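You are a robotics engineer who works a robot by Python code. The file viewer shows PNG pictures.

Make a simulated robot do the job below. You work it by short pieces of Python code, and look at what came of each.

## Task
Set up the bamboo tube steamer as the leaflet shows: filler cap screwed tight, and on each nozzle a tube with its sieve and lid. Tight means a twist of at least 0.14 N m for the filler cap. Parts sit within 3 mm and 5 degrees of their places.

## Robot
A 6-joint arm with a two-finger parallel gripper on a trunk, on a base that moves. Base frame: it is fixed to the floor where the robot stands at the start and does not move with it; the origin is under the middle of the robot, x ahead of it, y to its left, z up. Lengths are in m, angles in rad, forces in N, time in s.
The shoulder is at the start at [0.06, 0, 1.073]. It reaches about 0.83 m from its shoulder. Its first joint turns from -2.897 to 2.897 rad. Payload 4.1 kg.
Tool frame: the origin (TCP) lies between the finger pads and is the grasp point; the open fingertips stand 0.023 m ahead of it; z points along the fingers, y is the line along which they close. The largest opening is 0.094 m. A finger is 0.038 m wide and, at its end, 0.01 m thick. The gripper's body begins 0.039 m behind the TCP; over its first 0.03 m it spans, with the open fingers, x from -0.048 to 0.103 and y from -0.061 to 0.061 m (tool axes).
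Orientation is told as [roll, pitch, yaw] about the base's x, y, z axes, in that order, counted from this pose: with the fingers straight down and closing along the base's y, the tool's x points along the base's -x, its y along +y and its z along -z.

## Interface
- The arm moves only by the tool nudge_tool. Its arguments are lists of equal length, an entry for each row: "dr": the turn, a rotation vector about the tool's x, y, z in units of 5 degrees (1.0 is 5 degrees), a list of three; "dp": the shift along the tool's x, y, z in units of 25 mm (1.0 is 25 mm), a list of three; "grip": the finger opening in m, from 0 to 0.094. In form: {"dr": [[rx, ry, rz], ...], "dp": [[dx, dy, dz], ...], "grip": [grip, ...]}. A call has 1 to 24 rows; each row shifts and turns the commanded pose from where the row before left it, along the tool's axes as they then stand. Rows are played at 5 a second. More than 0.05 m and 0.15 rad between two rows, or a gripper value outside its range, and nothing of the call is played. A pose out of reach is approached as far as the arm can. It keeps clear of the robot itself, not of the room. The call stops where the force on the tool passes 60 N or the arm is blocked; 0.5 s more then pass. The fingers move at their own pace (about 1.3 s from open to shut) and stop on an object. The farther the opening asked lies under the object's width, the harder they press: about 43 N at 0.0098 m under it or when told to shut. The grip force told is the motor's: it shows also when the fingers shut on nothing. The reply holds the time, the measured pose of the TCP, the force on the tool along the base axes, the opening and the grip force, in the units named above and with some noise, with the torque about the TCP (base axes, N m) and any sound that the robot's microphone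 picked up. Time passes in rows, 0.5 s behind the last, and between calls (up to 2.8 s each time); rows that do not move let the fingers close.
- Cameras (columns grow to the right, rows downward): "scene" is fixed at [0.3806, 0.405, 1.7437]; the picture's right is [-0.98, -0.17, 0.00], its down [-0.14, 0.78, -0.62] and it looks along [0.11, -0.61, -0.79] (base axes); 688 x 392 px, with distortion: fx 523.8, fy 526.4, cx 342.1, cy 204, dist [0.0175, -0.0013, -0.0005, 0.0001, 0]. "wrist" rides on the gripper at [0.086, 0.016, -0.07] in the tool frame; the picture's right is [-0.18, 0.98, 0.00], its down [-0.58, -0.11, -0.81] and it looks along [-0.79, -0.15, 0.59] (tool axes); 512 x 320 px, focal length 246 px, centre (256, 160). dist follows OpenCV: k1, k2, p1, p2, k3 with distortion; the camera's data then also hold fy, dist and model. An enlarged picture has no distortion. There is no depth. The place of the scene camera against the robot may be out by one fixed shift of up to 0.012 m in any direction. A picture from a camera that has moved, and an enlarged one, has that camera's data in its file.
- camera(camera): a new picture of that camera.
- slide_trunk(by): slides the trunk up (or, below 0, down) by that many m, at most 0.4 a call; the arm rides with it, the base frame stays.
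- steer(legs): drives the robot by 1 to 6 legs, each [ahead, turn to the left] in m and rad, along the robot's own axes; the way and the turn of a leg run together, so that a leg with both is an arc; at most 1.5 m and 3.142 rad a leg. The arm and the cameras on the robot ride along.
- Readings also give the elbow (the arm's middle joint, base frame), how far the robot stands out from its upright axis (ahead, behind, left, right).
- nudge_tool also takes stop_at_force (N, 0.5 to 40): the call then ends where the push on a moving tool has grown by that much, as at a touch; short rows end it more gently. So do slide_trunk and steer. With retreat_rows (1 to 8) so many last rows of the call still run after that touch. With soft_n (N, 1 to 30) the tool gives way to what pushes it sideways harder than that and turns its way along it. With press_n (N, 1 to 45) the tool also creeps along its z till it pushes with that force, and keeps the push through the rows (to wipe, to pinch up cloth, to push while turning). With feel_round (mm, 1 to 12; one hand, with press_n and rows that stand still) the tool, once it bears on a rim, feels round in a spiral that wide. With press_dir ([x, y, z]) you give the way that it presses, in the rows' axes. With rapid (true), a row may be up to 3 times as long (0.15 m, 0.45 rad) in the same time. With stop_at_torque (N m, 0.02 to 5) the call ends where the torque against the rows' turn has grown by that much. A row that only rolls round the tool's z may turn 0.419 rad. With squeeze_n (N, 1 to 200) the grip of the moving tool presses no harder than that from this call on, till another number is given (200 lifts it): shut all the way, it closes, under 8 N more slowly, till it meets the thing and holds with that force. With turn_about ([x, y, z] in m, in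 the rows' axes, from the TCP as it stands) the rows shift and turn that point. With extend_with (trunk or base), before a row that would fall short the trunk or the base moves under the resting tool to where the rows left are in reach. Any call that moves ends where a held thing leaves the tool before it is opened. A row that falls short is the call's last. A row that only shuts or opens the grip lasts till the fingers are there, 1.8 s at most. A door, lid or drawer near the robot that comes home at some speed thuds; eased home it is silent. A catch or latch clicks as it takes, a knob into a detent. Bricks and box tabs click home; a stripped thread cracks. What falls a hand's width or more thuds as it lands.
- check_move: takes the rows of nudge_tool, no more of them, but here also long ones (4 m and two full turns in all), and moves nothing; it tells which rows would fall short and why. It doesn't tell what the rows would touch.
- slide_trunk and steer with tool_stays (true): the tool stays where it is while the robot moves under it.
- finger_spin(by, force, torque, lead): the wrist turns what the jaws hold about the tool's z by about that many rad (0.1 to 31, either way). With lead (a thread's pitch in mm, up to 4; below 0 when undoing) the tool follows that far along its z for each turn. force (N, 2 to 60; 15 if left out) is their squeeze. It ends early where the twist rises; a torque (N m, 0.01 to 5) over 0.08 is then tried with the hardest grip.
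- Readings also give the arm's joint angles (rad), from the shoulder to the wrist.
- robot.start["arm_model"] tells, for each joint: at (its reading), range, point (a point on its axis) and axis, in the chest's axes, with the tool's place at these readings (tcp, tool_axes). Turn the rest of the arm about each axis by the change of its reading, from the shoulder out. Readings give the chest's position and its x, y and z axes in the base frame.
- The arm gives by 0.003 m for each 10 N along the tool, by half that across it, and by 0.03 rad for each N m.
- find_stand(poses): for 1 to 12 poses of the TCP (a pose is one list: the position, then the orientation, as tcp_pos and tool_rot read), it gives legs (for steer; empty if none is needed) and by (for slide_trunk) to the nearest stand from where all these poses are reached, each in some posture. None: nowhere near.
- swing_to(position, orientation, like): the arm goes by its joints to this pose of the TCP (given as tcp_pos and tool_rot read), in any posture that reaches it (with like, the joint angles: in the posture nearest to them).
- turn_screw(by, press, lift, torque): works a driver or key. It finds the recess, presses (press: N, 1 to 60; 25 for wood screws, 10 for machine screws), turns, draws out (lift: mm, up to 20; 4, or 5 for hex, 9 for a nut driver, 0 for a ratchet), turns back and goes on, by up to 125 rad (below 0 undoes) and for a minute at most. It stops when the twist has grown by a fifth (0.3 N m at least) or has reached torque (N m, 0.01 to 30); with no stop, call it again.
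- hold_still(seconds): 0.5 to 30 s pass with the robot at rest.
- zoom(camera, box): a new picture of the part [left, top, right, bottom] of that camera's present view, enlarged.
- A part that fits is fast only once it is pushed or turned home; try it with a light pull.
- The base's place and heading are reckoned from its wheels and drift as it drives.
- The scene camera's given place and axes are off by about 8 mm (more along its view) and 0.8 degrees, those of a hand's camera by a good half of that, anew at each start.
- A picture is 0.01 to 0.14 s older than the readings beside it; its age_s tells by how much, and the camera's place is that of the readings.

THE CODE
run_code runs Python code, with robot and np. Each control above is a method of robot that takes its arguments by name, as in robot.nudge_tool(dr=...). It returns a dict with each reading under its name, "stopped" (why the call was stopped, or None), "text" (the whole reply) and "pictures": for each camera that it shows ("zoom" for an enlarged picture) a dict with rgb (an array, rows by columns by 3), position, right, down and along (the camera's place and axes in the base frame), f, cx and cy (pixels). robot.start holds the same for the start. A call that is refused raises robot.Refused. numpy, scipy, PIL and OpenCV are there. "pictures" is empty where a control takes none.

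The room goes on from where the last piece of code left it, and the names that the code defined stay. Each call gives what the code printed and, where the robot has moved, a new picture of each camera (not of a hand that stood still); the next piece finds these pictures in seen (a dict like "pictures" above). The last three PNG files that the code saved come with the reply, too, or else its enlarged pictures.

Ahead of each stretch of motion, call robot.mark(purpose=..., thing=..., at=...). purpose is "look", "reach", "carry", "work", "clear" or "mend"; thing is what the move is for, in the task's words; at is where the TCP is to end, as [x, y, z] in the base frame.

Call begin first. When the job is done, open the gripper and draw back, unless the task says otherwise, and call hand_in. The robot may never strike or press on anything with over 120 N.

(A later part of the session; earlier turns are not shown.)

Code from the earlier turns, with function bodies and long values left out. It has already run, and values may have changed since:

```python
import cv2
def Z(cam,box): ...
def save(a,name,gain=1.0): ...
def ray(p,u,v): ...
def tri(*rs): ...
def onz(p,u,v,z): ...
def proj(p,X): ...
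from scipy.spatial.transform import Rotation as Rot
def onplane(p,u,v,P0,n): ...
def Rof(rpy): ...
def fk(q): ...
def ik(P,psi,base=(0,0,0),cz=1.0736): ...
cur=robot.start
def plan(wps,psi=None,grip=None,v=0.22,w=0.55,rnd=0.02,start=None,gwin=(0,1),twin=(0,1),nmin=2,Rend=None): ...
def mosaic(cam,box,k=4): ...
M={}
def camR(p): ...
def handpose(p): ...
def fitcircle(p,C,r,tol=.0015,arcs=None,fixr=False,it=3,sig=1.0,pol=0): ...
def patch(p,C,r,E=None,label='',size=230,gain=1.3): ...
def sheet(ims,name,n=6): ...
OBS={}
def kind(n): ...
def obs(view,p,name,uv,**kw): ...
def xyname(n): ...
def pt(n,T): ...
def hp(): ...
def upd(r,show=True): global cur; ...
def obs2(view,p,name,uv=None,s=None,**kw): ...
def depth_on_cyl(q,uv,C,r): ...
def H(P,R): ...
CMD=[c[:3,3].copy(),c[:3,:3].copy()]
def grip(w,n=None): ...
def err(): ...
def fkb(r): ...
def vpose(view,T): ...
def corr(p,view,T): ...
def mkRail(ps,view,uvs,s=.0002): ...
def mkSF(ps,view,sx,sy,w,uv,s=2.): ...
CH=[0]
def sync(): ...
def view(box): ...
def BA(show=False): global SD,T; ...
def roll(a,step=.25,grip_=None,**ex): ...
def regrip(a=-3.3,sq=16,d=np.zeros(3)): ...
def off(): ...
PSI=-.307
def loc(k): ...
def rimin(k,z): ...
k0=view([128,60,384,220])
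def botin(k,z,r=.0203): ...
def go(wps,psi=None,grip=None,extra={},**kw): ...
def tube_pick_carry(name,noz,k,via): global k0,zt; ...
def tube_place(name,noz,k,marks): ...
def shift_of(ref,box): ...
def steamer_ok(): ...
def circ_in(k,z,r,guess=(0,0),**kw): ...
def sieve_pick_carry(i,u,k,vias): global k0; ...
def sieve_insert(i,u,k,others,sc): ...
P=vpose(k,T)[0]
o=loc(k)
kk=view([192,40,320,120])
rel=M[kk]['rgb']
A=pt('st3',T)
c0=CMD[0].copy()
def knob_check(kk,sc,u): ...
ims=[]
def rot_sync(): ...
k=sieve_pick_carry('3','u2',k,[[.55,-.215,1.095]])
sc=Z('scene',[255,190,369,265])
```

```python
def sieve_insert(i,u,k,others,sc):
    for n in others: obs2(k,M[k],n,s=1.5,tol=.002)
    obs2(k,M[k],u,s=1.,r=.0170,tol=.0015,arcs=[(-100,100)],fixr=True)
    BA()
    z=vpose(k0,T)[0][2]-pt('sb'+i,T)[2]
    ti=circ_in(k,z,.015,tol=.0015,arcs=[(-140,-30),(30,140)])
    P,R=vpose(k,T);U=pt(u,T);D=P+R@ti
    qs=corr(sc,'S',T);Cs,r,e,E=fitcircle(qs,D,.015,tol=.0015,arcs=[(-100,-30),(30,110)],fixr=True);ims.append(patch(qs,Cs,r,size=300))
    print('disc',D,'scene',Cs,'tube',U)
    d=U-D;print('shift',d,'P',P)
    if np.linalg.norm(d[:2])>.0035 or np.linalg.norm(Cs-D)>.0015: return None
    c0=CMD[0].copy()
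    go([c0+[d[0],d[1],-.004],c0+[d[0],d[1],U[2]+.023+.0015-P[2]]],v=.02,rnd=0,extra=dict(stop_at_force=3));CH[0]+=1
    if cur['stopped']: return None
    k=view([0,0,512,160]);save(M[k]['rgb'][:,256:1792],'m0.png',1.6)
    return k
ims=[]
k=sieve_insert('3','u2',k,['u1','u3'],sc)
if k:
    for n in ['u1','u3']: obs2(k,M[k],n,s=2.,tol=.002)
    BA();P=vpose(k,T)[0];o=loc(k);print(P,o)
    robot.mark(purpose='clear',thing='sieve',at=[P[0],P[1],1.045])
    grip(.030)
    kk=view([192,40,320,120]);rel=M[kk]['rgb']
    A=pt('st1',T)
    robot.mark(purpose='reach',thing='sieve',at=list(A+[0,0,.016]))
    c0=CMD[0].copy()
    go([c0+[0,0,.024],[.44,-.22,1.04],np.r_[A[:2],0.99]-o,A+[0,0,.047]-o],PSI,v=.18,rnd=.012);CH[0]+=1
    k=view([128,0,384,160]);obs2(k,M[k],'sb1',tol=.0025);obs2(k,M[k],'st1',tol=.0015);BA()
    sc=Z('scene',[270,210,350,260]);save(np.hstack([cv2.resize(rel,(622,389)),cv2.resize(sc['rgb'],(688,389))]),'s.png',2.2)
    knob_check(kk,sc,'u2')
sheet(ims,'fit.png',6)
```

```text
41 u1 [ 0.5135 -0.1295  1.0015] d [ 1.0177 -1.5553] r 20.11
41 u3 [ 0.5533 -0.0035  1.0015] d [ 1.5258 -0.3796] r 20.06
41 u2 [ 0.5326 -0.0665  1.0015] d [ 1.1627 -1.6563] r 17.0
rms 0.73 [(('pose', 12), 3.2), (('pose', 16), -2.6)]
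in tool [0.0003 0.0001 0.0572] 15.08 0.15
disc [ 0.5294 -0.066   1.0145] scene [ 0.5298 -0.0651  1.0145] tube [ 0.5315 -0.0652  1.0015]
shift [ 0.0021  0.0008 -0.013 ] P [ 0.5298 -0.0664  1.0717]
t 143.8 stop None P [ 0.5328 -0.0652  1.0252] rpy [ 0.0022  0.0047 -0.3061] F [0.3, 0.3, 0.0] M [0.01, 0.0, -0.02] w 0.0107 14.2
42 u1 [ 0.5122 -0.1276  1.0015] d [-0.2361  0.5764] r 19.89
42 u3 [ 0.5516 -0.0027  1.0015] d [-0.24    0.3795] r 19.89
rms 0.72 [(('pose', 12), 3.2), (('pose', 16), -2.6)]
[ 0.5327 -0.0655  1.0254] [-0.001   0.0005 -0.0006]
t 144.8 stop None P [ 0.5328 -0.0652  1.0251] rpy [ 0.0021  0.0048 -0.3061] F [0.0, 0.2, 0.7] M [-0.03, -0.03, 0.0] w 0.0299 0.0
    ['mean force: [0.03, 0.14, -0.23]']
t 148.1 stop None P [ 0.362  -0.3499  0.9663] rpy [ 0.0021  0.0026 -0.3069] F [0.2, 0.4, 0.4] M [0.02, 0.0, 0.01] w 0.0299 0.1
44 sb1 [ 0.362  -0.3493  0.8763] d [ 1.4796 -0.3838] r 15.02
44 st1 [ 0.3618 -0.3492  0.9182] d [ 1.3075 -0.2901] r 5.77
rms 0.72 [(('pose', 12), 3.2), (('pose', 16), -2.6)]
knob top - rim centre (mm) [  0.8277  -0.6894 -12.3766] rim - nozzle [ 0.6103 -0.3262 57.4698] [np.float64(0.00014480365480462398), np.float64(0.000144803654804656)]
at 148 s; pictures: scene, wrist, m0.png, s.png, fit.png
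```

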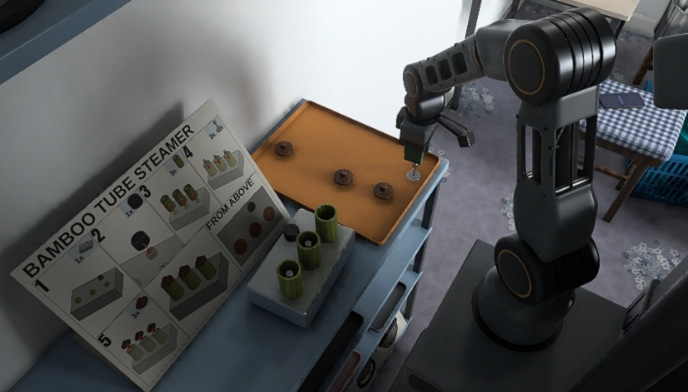

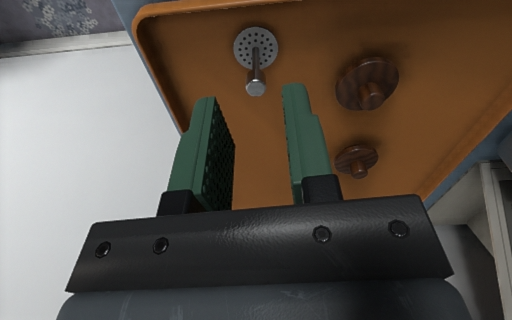

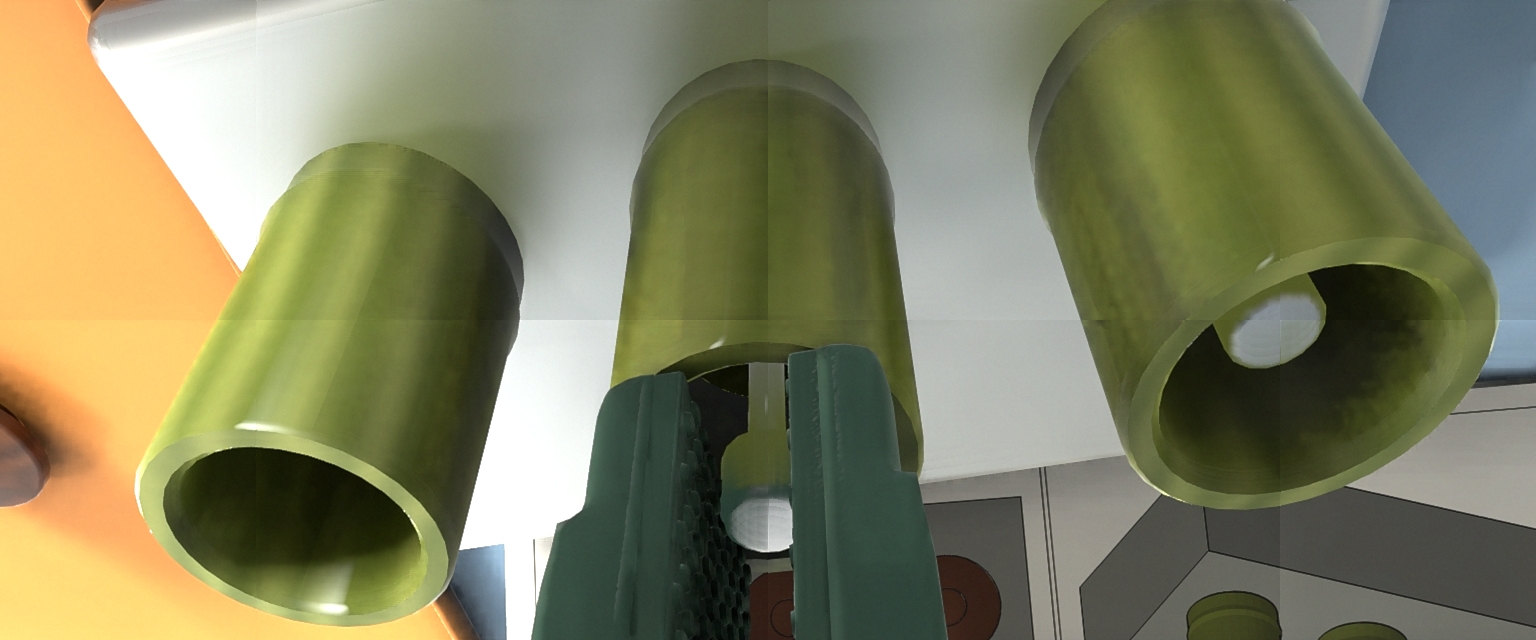

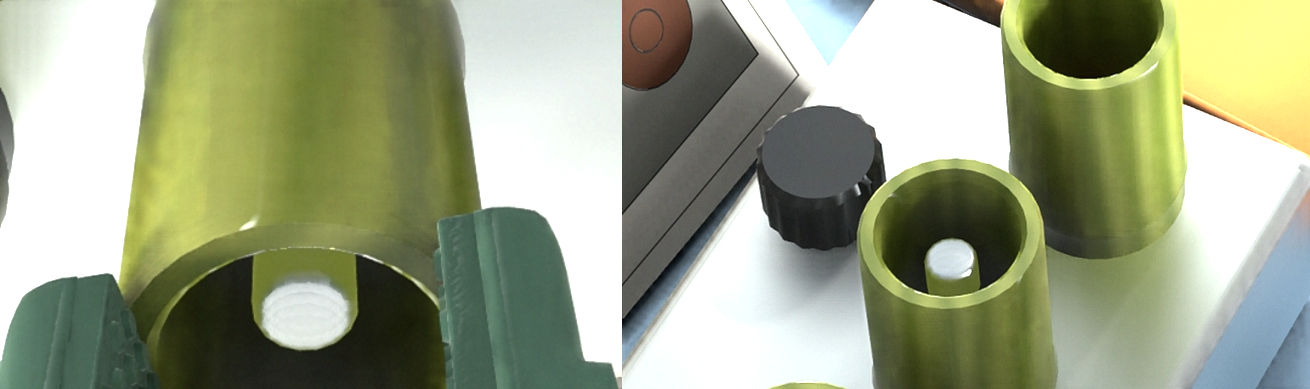

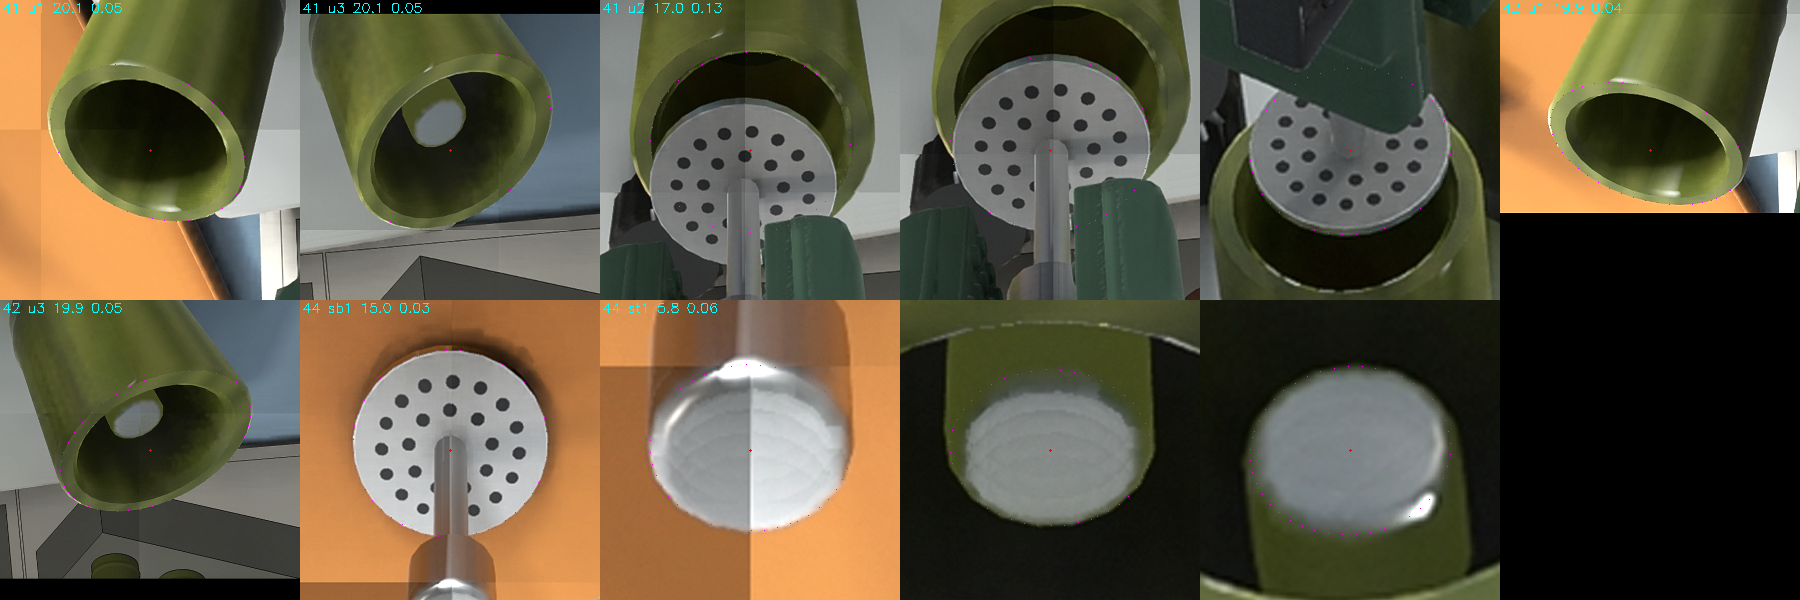

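```python
ims=[]
k=sieve_pick_carry('1','u1',k,[[.44,-.235,1.095]])
sc=Z('scene',[270,165,384,240]);save(sc['rgb'],'s0.png',1.6)
if k and steamer_ok():
    k=sieve_insert('1','u1',k,['u2'],sc)
sheet(ims,'fit.png',4)
```

```text
t 149.6 stop None P [ 0.3618 -0.3475  0.9337] rpy [ 0.002   0.0038 -0.3073] F [-0.9, 0.0, -0.3] M [0.0, 0.0, -0.01] w 0.0299 0.0
45 sb1 [ 0.3613 -0.3489  0.8763] d [0.7712 0.1207] r 15.06
45 st1 [ 0.3612 -0.3487  0.9182] d [0.6565 0.2752] r 5.85
in tool [-0.0002 -0.0015  0.0574] 15.06 0.03
t 151.3 stop None P [ 0.3618 -0.3475  0.9334] rpy [ 0.0018  0.0034 -0.307 ] F [-0.4, 0.2, -0.4] M [0.0, 0.0, 0.04] w 0.0111 14.3
    ['mean force: [-0.2, -0.09, -0.01]']
t 154.5 stop None P [ 0.5118 -0.1271  1.0715] rpy [ 0.0015 -0.002  -0.3077] F [-0.6, 0.0, 0.3] M [0.0, -0.02, 0.01] w 0.0111 14.4
steamer corner shift px [0 0] 0.98
46 u2 [ 0.5327 -0.0649  1.0014] d [1.2364 0.2426] r 19.98
46 u1 [ 0.5128 -0.1282  1.0014] d [ 0.4303 -0.04  ] r 17.0
rms 0.72 [(('pose', 12), 3.2), (('pose', 16), -2.6)]
in tool [0.0002 0.0001 0.0573] 15.1 0.15
disc [ 0.5114 -0.1272  1.0141] scene [ 0.5118 -0.127   1.0141] tube [ 0.5125 -0.1283  1.0015]
shift [ 0.0011 -0.0011 -0.0127] P [ 0.5114 -0.1273  1.0714]
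t 157.7 stop None P [ 0.5151 -0.1276  1.0261] rpy [ 0.0005 -0.0029 -0.3065] F [-0.3, 0.0, 0.2] M [-0.02, 0.04, 0.0] w 0.0111 14.3
at 158 s; pictures: scene, wrist, s0.png, m0.png, fit.png
```

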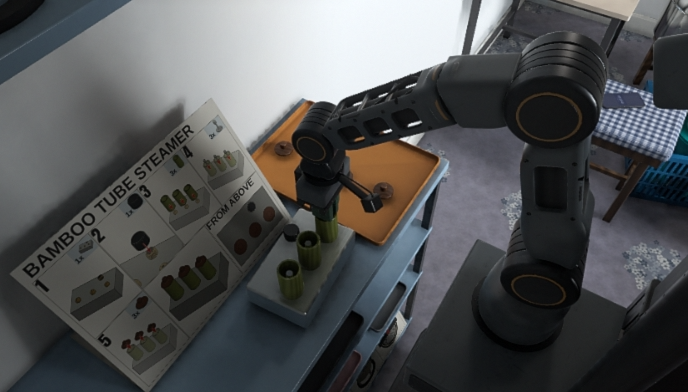

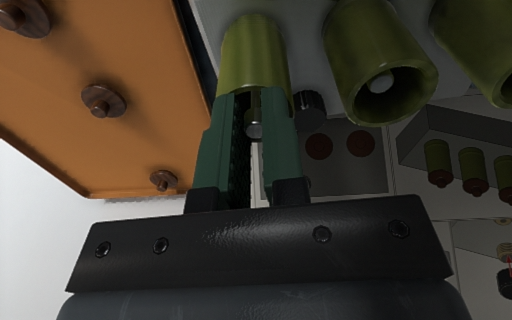

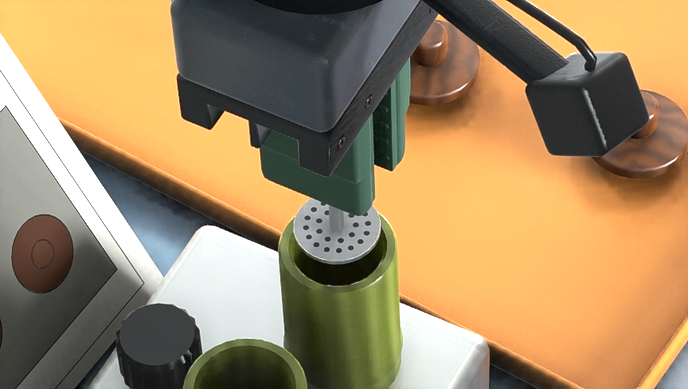

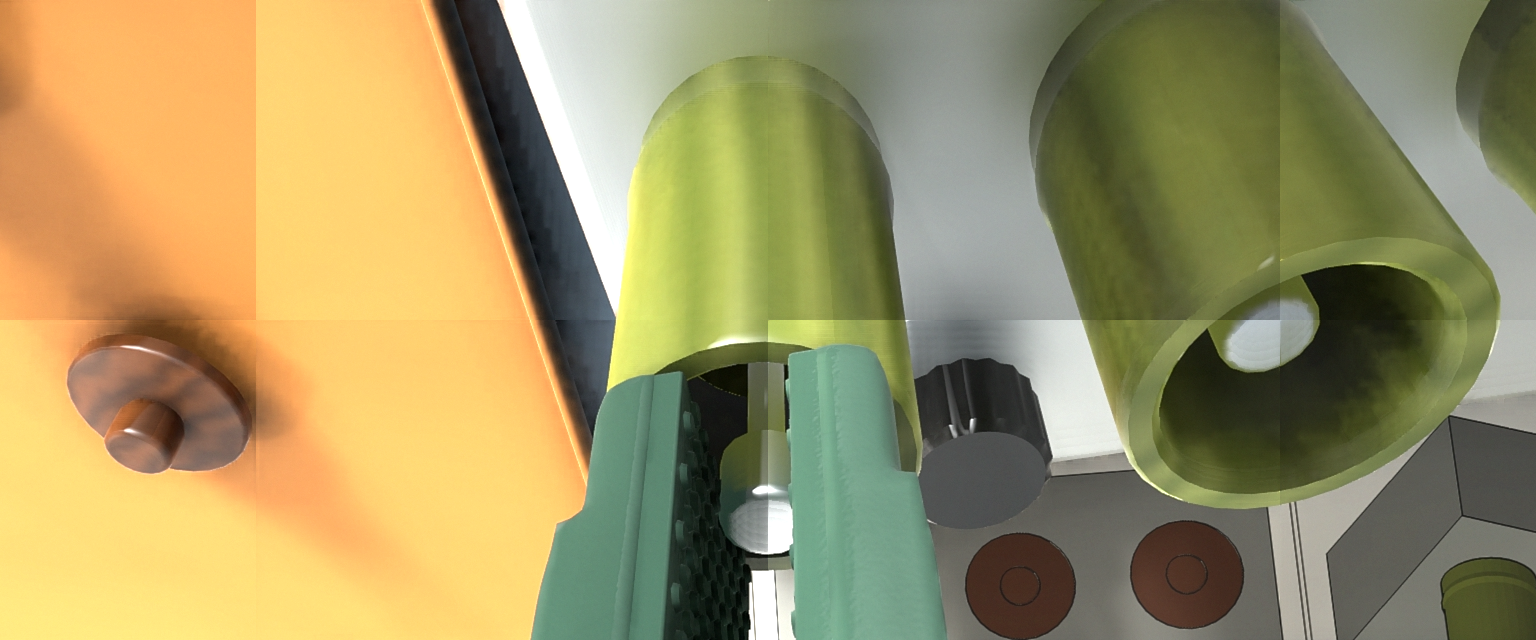

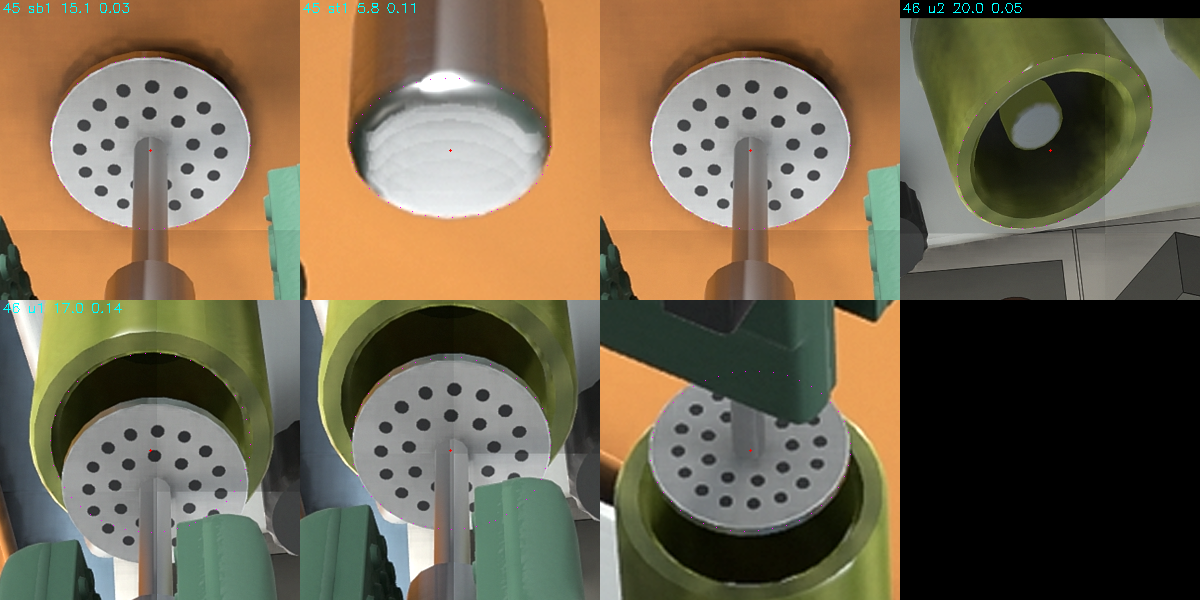

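```python
ims=[]
obs2(k,M[k],'u2',s=2.,tol=.002);obs2(k,M[k],'lB');obs2(k,M[k],'u1',s=1.5,r=.0170,tol=.0015,arcs=[(-40,25)],fixr=True);del OBS[k,'u1']
BA();P=vpose(k,T)[0];o=loc(k);print(P,o)
robot.mark(purpose='clear',thing='sieve',at=[P[0],P[1],1.045])
grip(.034)
kk=view([192,40,320,120]);rel=M[kk]['rgb']
A=pt('lB',T)
robot.mark(purpose='reach',thing='lid',at=list(A+[0,0,.026]))
c0=CMD[0].copy()
go([c0+[0,0,.022],[.512,-.23,1.035],np.r_[A[:2],0.975]-o,A+[0,0,.060]-o],PSI,v=.17,rnd=.012);CH[0]+=1
k=view([128,0,384,160]);obs2(k,M[k],'lB',tol=.002,s=1.5);BA();save(M[k]['rgb'],'m.png',1.4)
sc=Z('scene',[255,198,365,285]);save(cv2.resize(sc['rgb'],None,fx=2,fy=2,interpolation=cv2.INTER_CUBIC),'s.png',2.0)
for u,box in [('u1',[290,190,370,240]),('u2',[270,215,350,265]),('u3',[250,245,330,295])]:
    qs=corr(Z('scene',box),'S',T);Cr=fitcircle(qs,pt(u,T),.01995)[0]
    C,r,e,E=fitcircle(qs,Cr-[0,0,.011],.0052,tol=.0015,pol=-1);ims.append(patch(qs,C,r,size=300))
    print(u,'knob-rim',(C-Cr)*1e3,round(r*1e3,2),'rim-nozzle',(Cr-pt('n'+u[1],T))*1e3)
sheet(ims,'fit.png',4)
```

```text
47 u2 [ 0.5319 -0.065   1.0015] d [0.3924 0.2913] r 20.1
47 lB [ 0.5143 -0.3145  0.8859] d [ 2.3198 -0.6404] r 21.73
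47 u1 [ 0.5124 -0.1266  1.0015] d [-0.0945  1.7368] r 17.0
rms 0.74 [(('pose', 12), 3.2), (('pose', 16), -2.6), (('pose', 47), 3.7)]
[ 0.514  -0.128   1.0261] [-0.0001  0.0009  0.    ]
t 158.7 stop None P [ 0.5151 -0.1275  1.026 ] rpy [ 0.0005 -0.003  -0.3066] F [-0.6, -0.8, -0.1] M [0.02, 0.0, -0.01] w 0.0338 0.1
    ['mean force: [-0.28, 0.07, -0.3]']
t 161.2 stop None P [ 0.5112 -0.3124  0.9463] rpy [ 0.0007 -0.0012 -0.307 ] F [-0.7, 0.1, 0.3] M [0.02, -0.01, 0.0] w 0.0338 0.0
49 lB [ 0.5121 -0.3134  0.886 ] d [-0.1144  0.5144] r 21.83
rms 0.74 [(('pose', 12), 3.2), (('pose', 16), -2.6), (('pose', 47), 3.6), (('pose', 48), 3.2)]
u1 knob-rim [  0.428    0.6065 -11.    ] 5.61 rim-nozzle [ 0.5566 -0.1837 57.3134]
u2 knob-rim [  0.6143   0.0138 -11.    ] 5.54 rim-nozzle [ 0.647  -0.462  57.3134]
u3 knob-rim [  0.1049   0.8219 -11.    ] 5.59 rim-nozzle [ 0.4972 -0.8333 57.3134]
at 161 s; pictures: scene, wrist, m.png, s.png, fit.png
```

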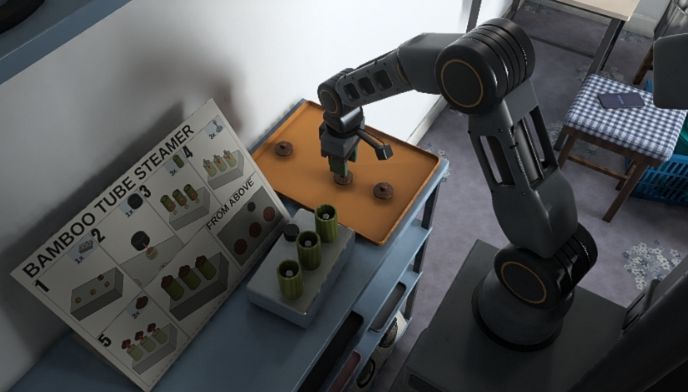

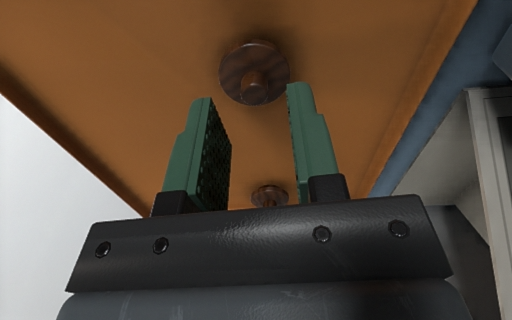

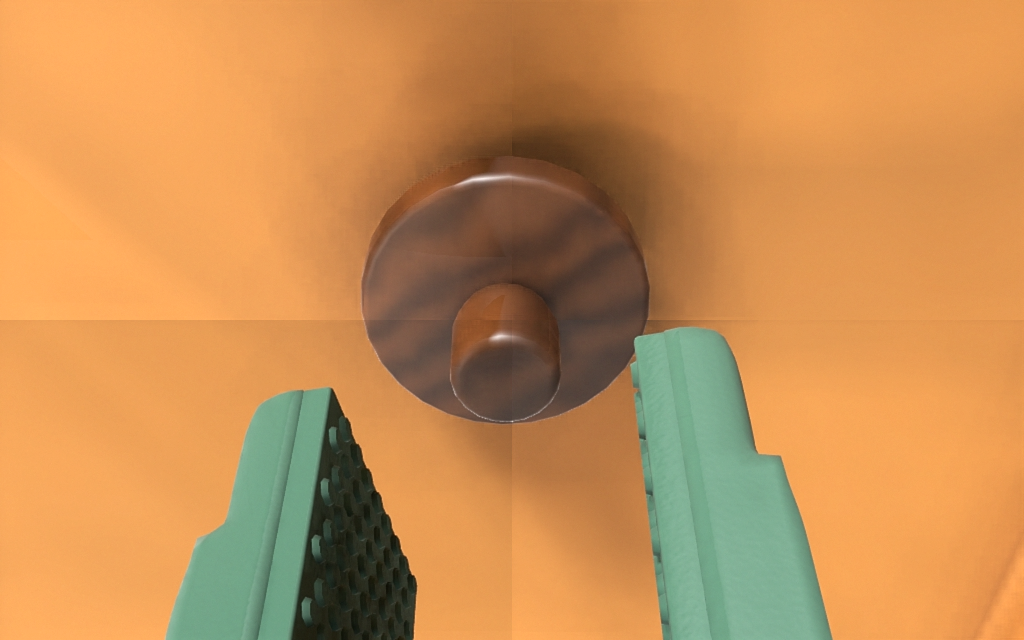

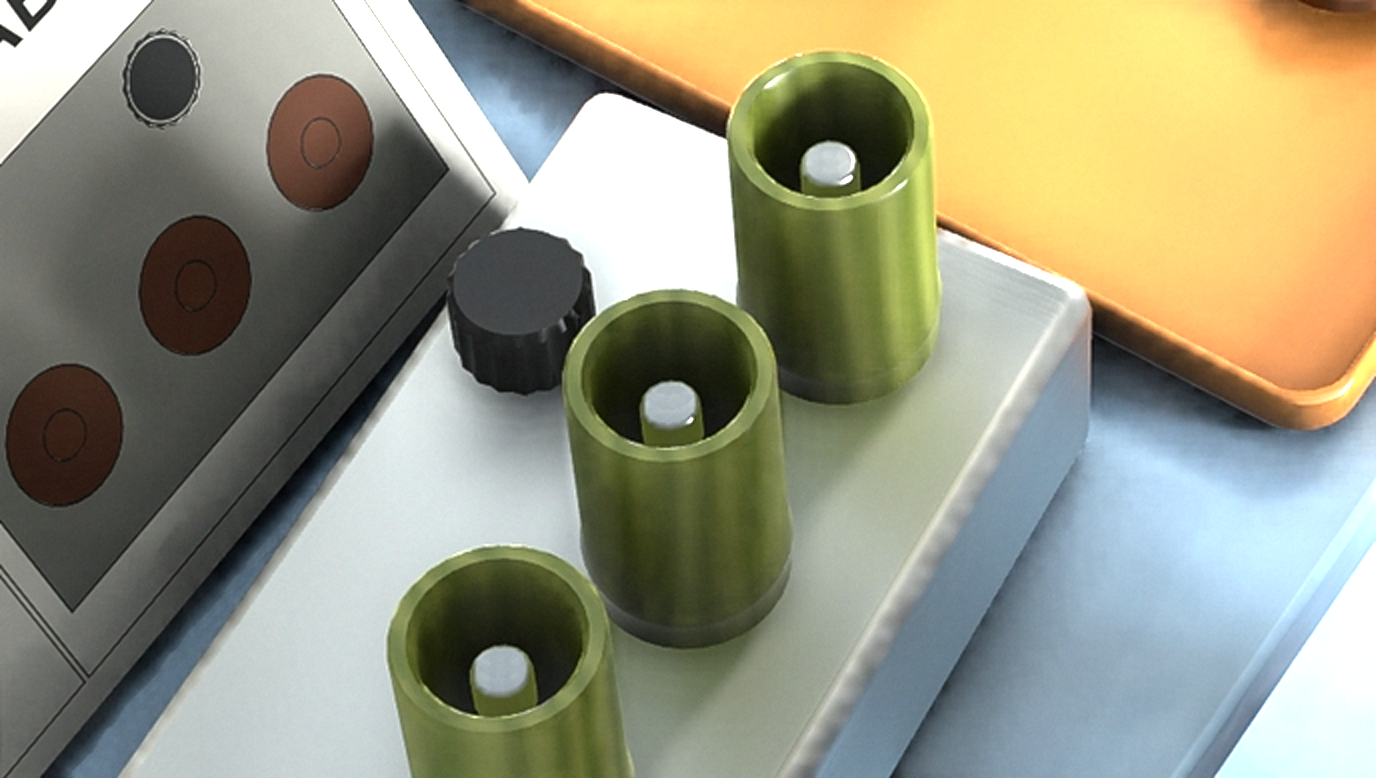

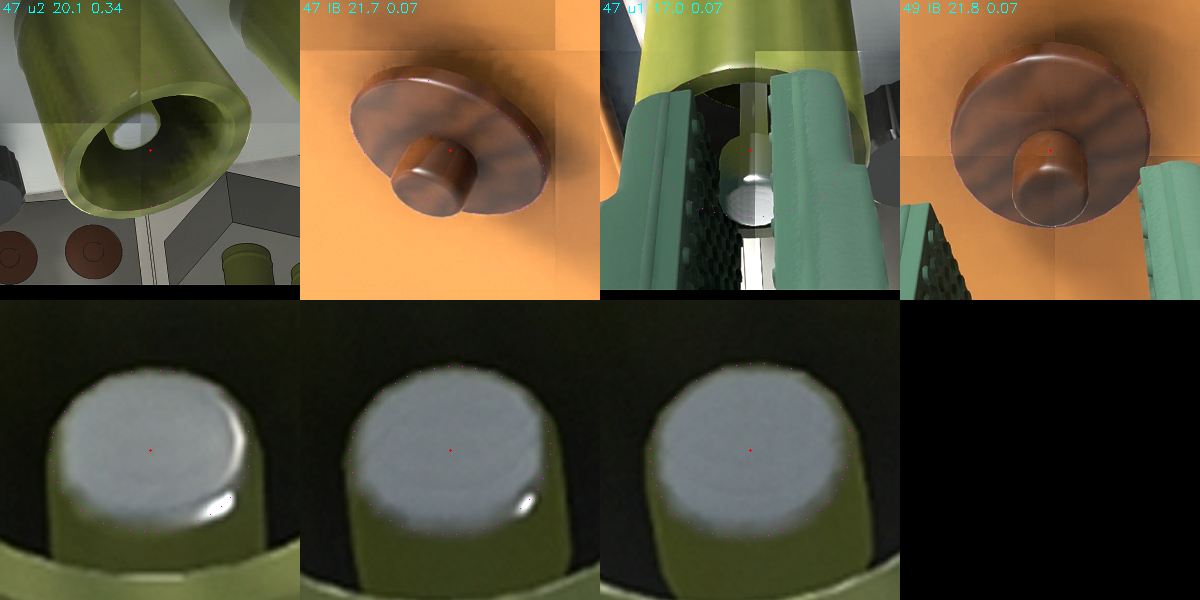

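```python
del OBS[47,'u2']
def lid_pick_carry(name,u,k,vias):
    global k0
    A=pt(name,T);o=loc(k);rot_sync()
    go([A+[0,0,.0265]-o],PSI,v=.055)
    k0=view([192,40,320,200]);obs2(k0,M[k0],name,tol=.002,s=2.,arcs=[(110,165),(195,250),(-40,40)])
    P,R=vpose(k0,T);ti=circ_in(k0,P[2]-A[2],.0217,tol=.002,arcs=[(110,165),(195,250),(-40,40)])
    if np.linalg.norm(ti[:2])>.003: return None
    grip(0.0,20)
    if not .012<cur['gripper_width']<.019: return None
    U=pt(u,T)
    robot.mark(purpose='carry',thing='lid',at=[U[0],U[1],1.033])
    c0=CMD[0].copy()
    go([c0+[0,0,.08]]+vias+[np.r_[U[:2],1.072]-o,np.r_[U[:2],1.053]-o],PSI,v=.19,rnd=.012);CH[0]+=1
    k=view([0,0,512,160]);save(M[k]['rgb'][:,128:1664],'m.png',1.5)
    return k
ims=[]
k=lid_pick_carry('lB','u3',k,[[.515,-.21,1.075]])
sc=Z('scene',[240,215,354,290]);save(sc['rgb'],'s.png',1.8)
sheet(ims,'fit.png',2)
```

```text
t 162.3 stop None P [ 0.5116 -0.3143  0.9115] rpy [ 0.0015 -0.0011 -0.3066] F [-0.1, 0.1, 0.0] M [0.02, -0.03, 0.0] w 0.0338 0.1
50 lB [ 0.5121 -0.3133  0.8859] d [-0.0412  0.5202] r 21.71
in tool [-0.0001  0.0011  0.0255] 21.7 0.07
t 164.1 stop None P [ 0.5116 -0.3151  0.913 ] rpy [ 0.     -0.0037 -0.3065] F [-0.2, 0.4, 3.0] M [0.0, 0.05, -0.04] w 0.0146 16.1
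    ['mean force: [-0.06, -0.02, 0.79]']
t 167.6 stop None P [ 0.5511 -0.005   1.052 ] rpy [-0.0003 -0.0011 -0.3055] F [0.4, 1.1, 0.0] M [0.01, -0.03, 0.0] w 0.0145 21.5
at 168 s; pictures: scene, wrist, m.png, s.png, fit.png
```

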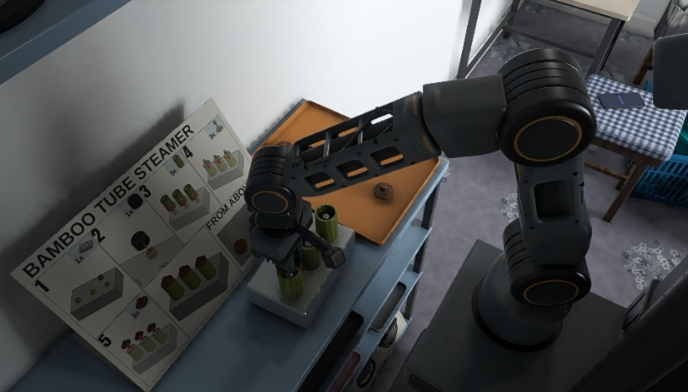

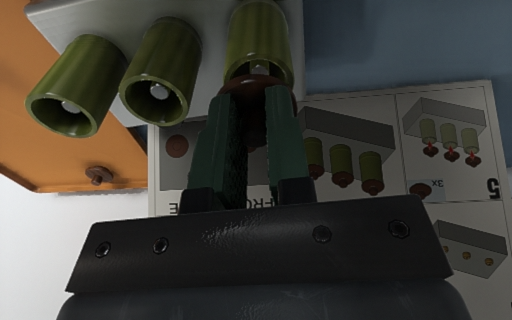

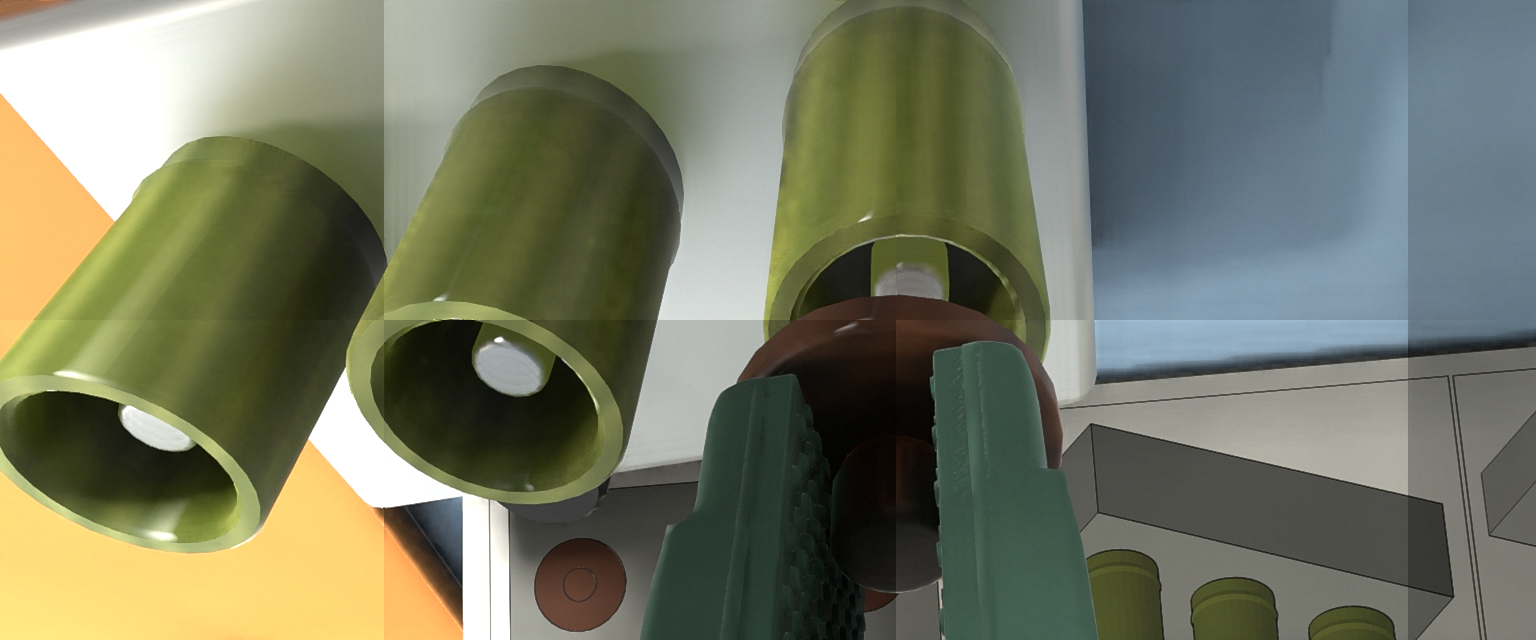

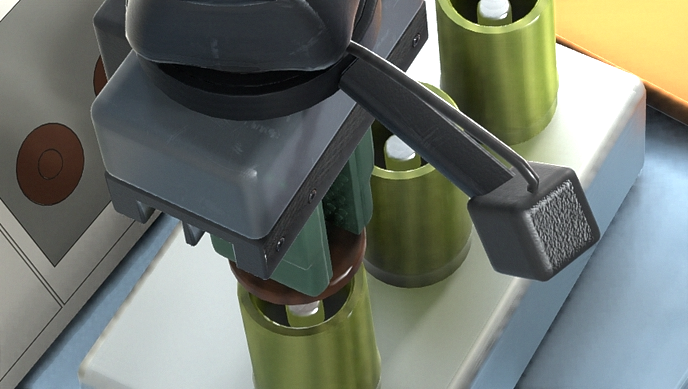

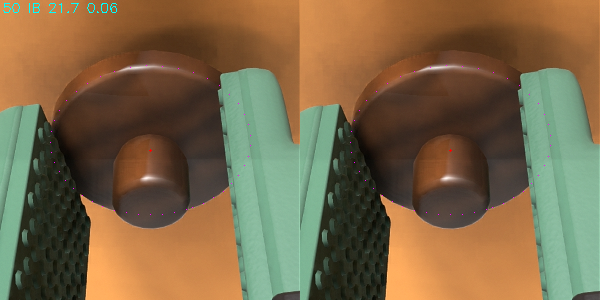

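```python
def lid_place(name,u,k,others):
    for n in others: obs2(k,M[k],n,s=1.5,tol=.002)
    obs2(k,M[k],u,s=1.,r=.0170,tol=.0015,arcs=[(-70,75)],fixr=True)
    BA()
    z=vpose(k0,T)[0][2]-pt(name,T)[2]
    a0=circ_in(k0,z+.0045,.0219,tol=.002,arcs=[(-45,35)],fixr=True);b0=circ_in(k0,z-.0125,.008,guess=a0[:2],tol=.0015,arcs=[(125,250)],fixr=True)
    a1=circ_in(k,z+.0045,.0219,tol=.002,arcs=[(-45,35)],fixr=True);b1=circ_in(k,z-.0125,.008,guess=(b0[0],0),tol=.0015,arcs=[(150,260)],fixr=True)
    print('moved in hand: disc',(a1-a0)*1e3,'knob',(b1-b0)*1e3)
    P0,R0_=vpose(k0,T);ti=R0_.T@(pt(name,T)-P0);ti[1]=.0001;ti[2]+=.010;ti[0]+=np.clip(a1[0]-a0[0],-.001,.001)*.5
    P,R=vpose(k,T);U=pt(u,T);d=U-(P+R@ti);print('shift',d,'P',P,'ti',ti)
    if np.linalg.norm(d[:2])>.004 or abs(a1[0]-a0[0])>.0015: return None
    c0=CMD[0].copy()
    go([c0+[d[0],d[1],-.005],c0+[d[0],d[1],U[2]+z+.0045-.005-P[2]]],v=.016,rnd=0,extra=dict(stop_at_force=8));CH[0]+=1
    print('expected seat z',U[2]+z+.0045)
    k=view([0,0,512,160]);save(M[k]['rgb'][:,128:1664],'m.png',1.6)
    return k
ims=[]
k1=lid_place('lB','u3',k,['u1','u2'])
sc=Z('scene',[240,225,354,300]);save(sc['rgb'],'s.png',1.8)
sheet(ims,'fit.png',4)
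```

```text
51 u1 [ 0.5121 -0.1292  1.0013] d [-0.3009 -0.8831] r 20.09
51 u2 [ 0.5322 -0.066   1.0013] d [ 0.6897 -0.7684] r 20.12
51 u3 [ 0.552  -0.0034  1.0013] d [ 0.0732 -0.4009] r 17.0
rms 0.74 [(('pose', 12), 3.2), (('pose', 16), -2.6), (('pose', 47), 2.9), (('pose', 48), 3.0)]
in tool [-0.0001  0.0011  0.0301] 21.9 0.05
in tool [-0.0029  0.001   0.0131] 8.0 0.17
in tool [0.0004 0.0003 0.0301] 21.9 0.03
in tool [-0.0029 -0.001   0.0131] 8.0 0.14
moved in hand: disc [ 0.4945 -0.8213 -0.0024] knob [ 0.0365 -1.9932 -0.007 ]
shift [ 0.0006  0.0016 -0.0146] P [ 0.5513 -0.0047  1.0516] ti [0.0001 0.0001 0.0356]
t 170.1 stop stopped in row 10: the force on the tool changed by as much as was asked; the commanded pose now lies on the row's line, as far along as the tool got P [ 0.5532 -0.003   1.0319] rpy [ 0.0003 -0.0035 -0.3054] F [-0.3, -0.5, -0.2] M [0.0, -0.02, 0.01] w 0.0145 20.9
    ["stopped in row 10: the force on the tool changed by as much as was asked; the commanded pose now lies on the row's line, as far along as the tool got"]
expected seat z 1.0315763613306677
at 170 s; pictures: scene, wrist, m.png, s.png, fit.png
```

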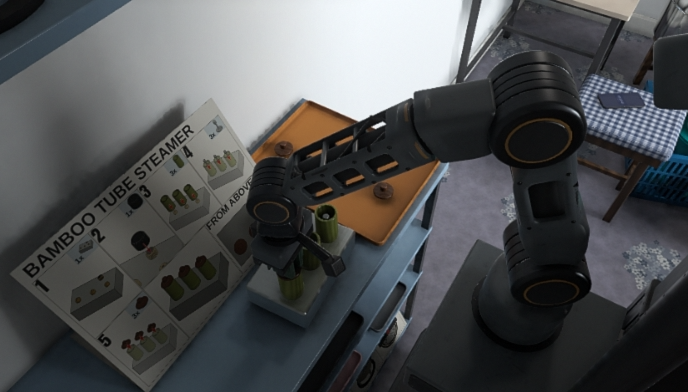

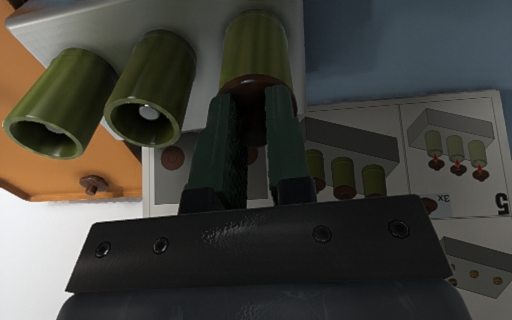

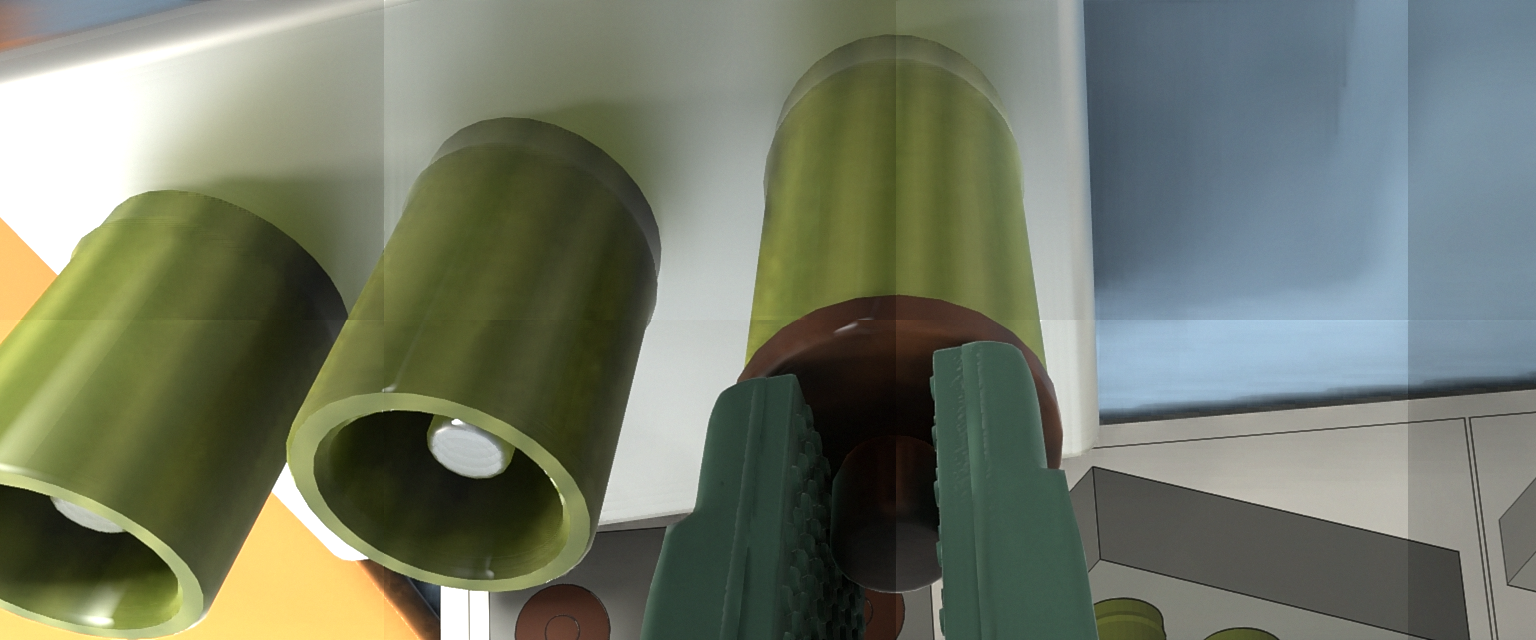

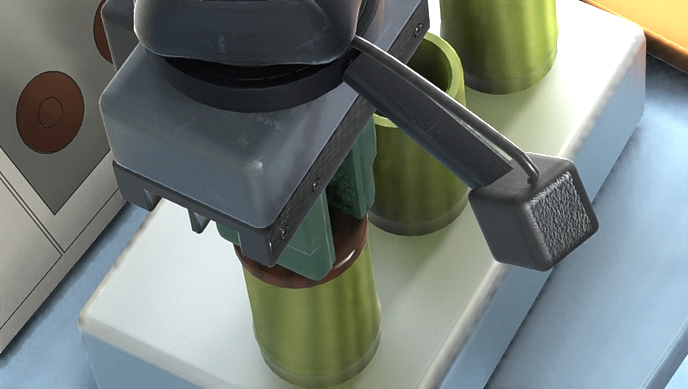

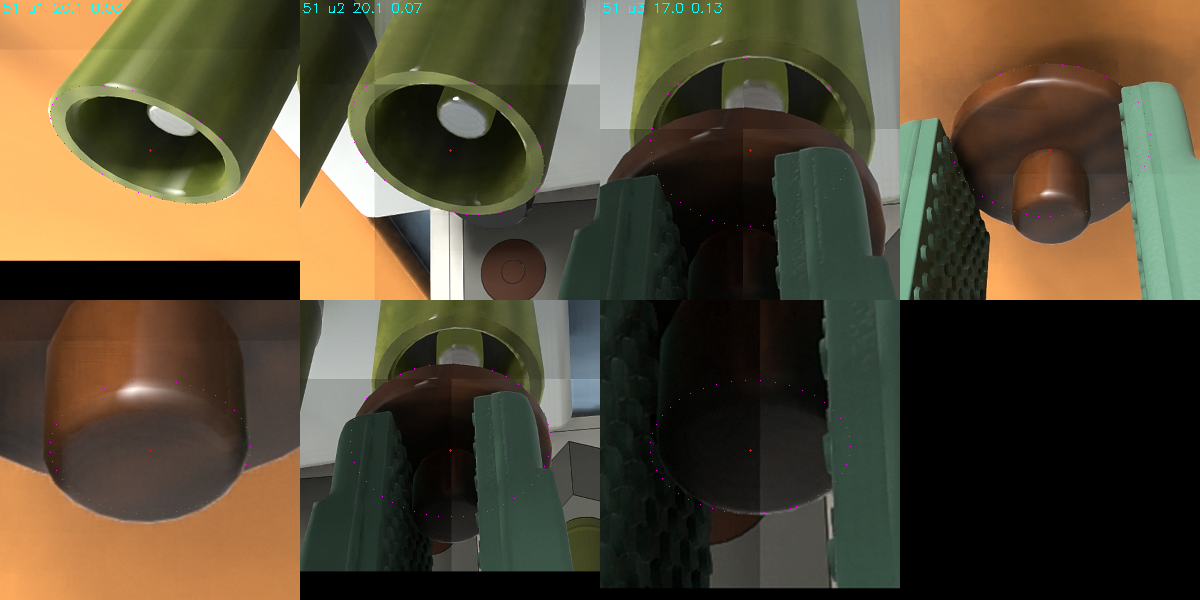

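```python
k=k1;ims=[]
def rel_u(k,n):
    P,R=handpose(M[k]);q=corr(M[k],None,T)
    C,r,e,E=fitcircle(q,pt(n,T),.02,tol=.002);return proj(q,C)
print(rel_u(k,'u2'),cur['joint angles'],fkb(cur))
robot.mark(purpose='work',thing='lid',at=list(vpose(k,T)[0]))
c0=CMD[0].copy()
go([c0+[0,0,-.006]],v=.012)
kp=max(M)+1;M[kp]=mosaic('wrist',[0,0,384,160]);print(rel_u(kp,'u2'),fkb(cur))
go([c0],v=.02)
k=view([0,0,384,160]);print(rel_u(k,'u2'),fkb(cur))
save(np.vstack([M[kp]['rgb'],M[k]['rgb']]),'m.png',1.7)
```

```text
[574.369  503.5578] [-0.489, 0.213, 0.0, 1.962, -0.002, 0.965, 0.407] [ 0.5515 -0.003   1.0309]
t 170.9 stop None P [ 0.5523 -0.0021  1.0327] rpy [ 0.0002 -0.0027 -0.3056] F [0.3, -0.9, 15.3] M [-0.02, 0.07, 0.03] w 0.0145 21.0
[574.9763 504.5218] [ 0.5516 -0.0023  1.0315]
t 171.5 stop None P [ 0.5524 -0.002   1.0327] rpy [-0.0003 -0.0015 -0.3056] F [0.7, 0.0, 2.5] M [-0.03, -0.03, -0.01] w 0.0145 21.4
[574.5365 503.8839] [ 0.5517 -0.0024  1.0331]
at 172 s; pictures: scene, wrist, m.png
```

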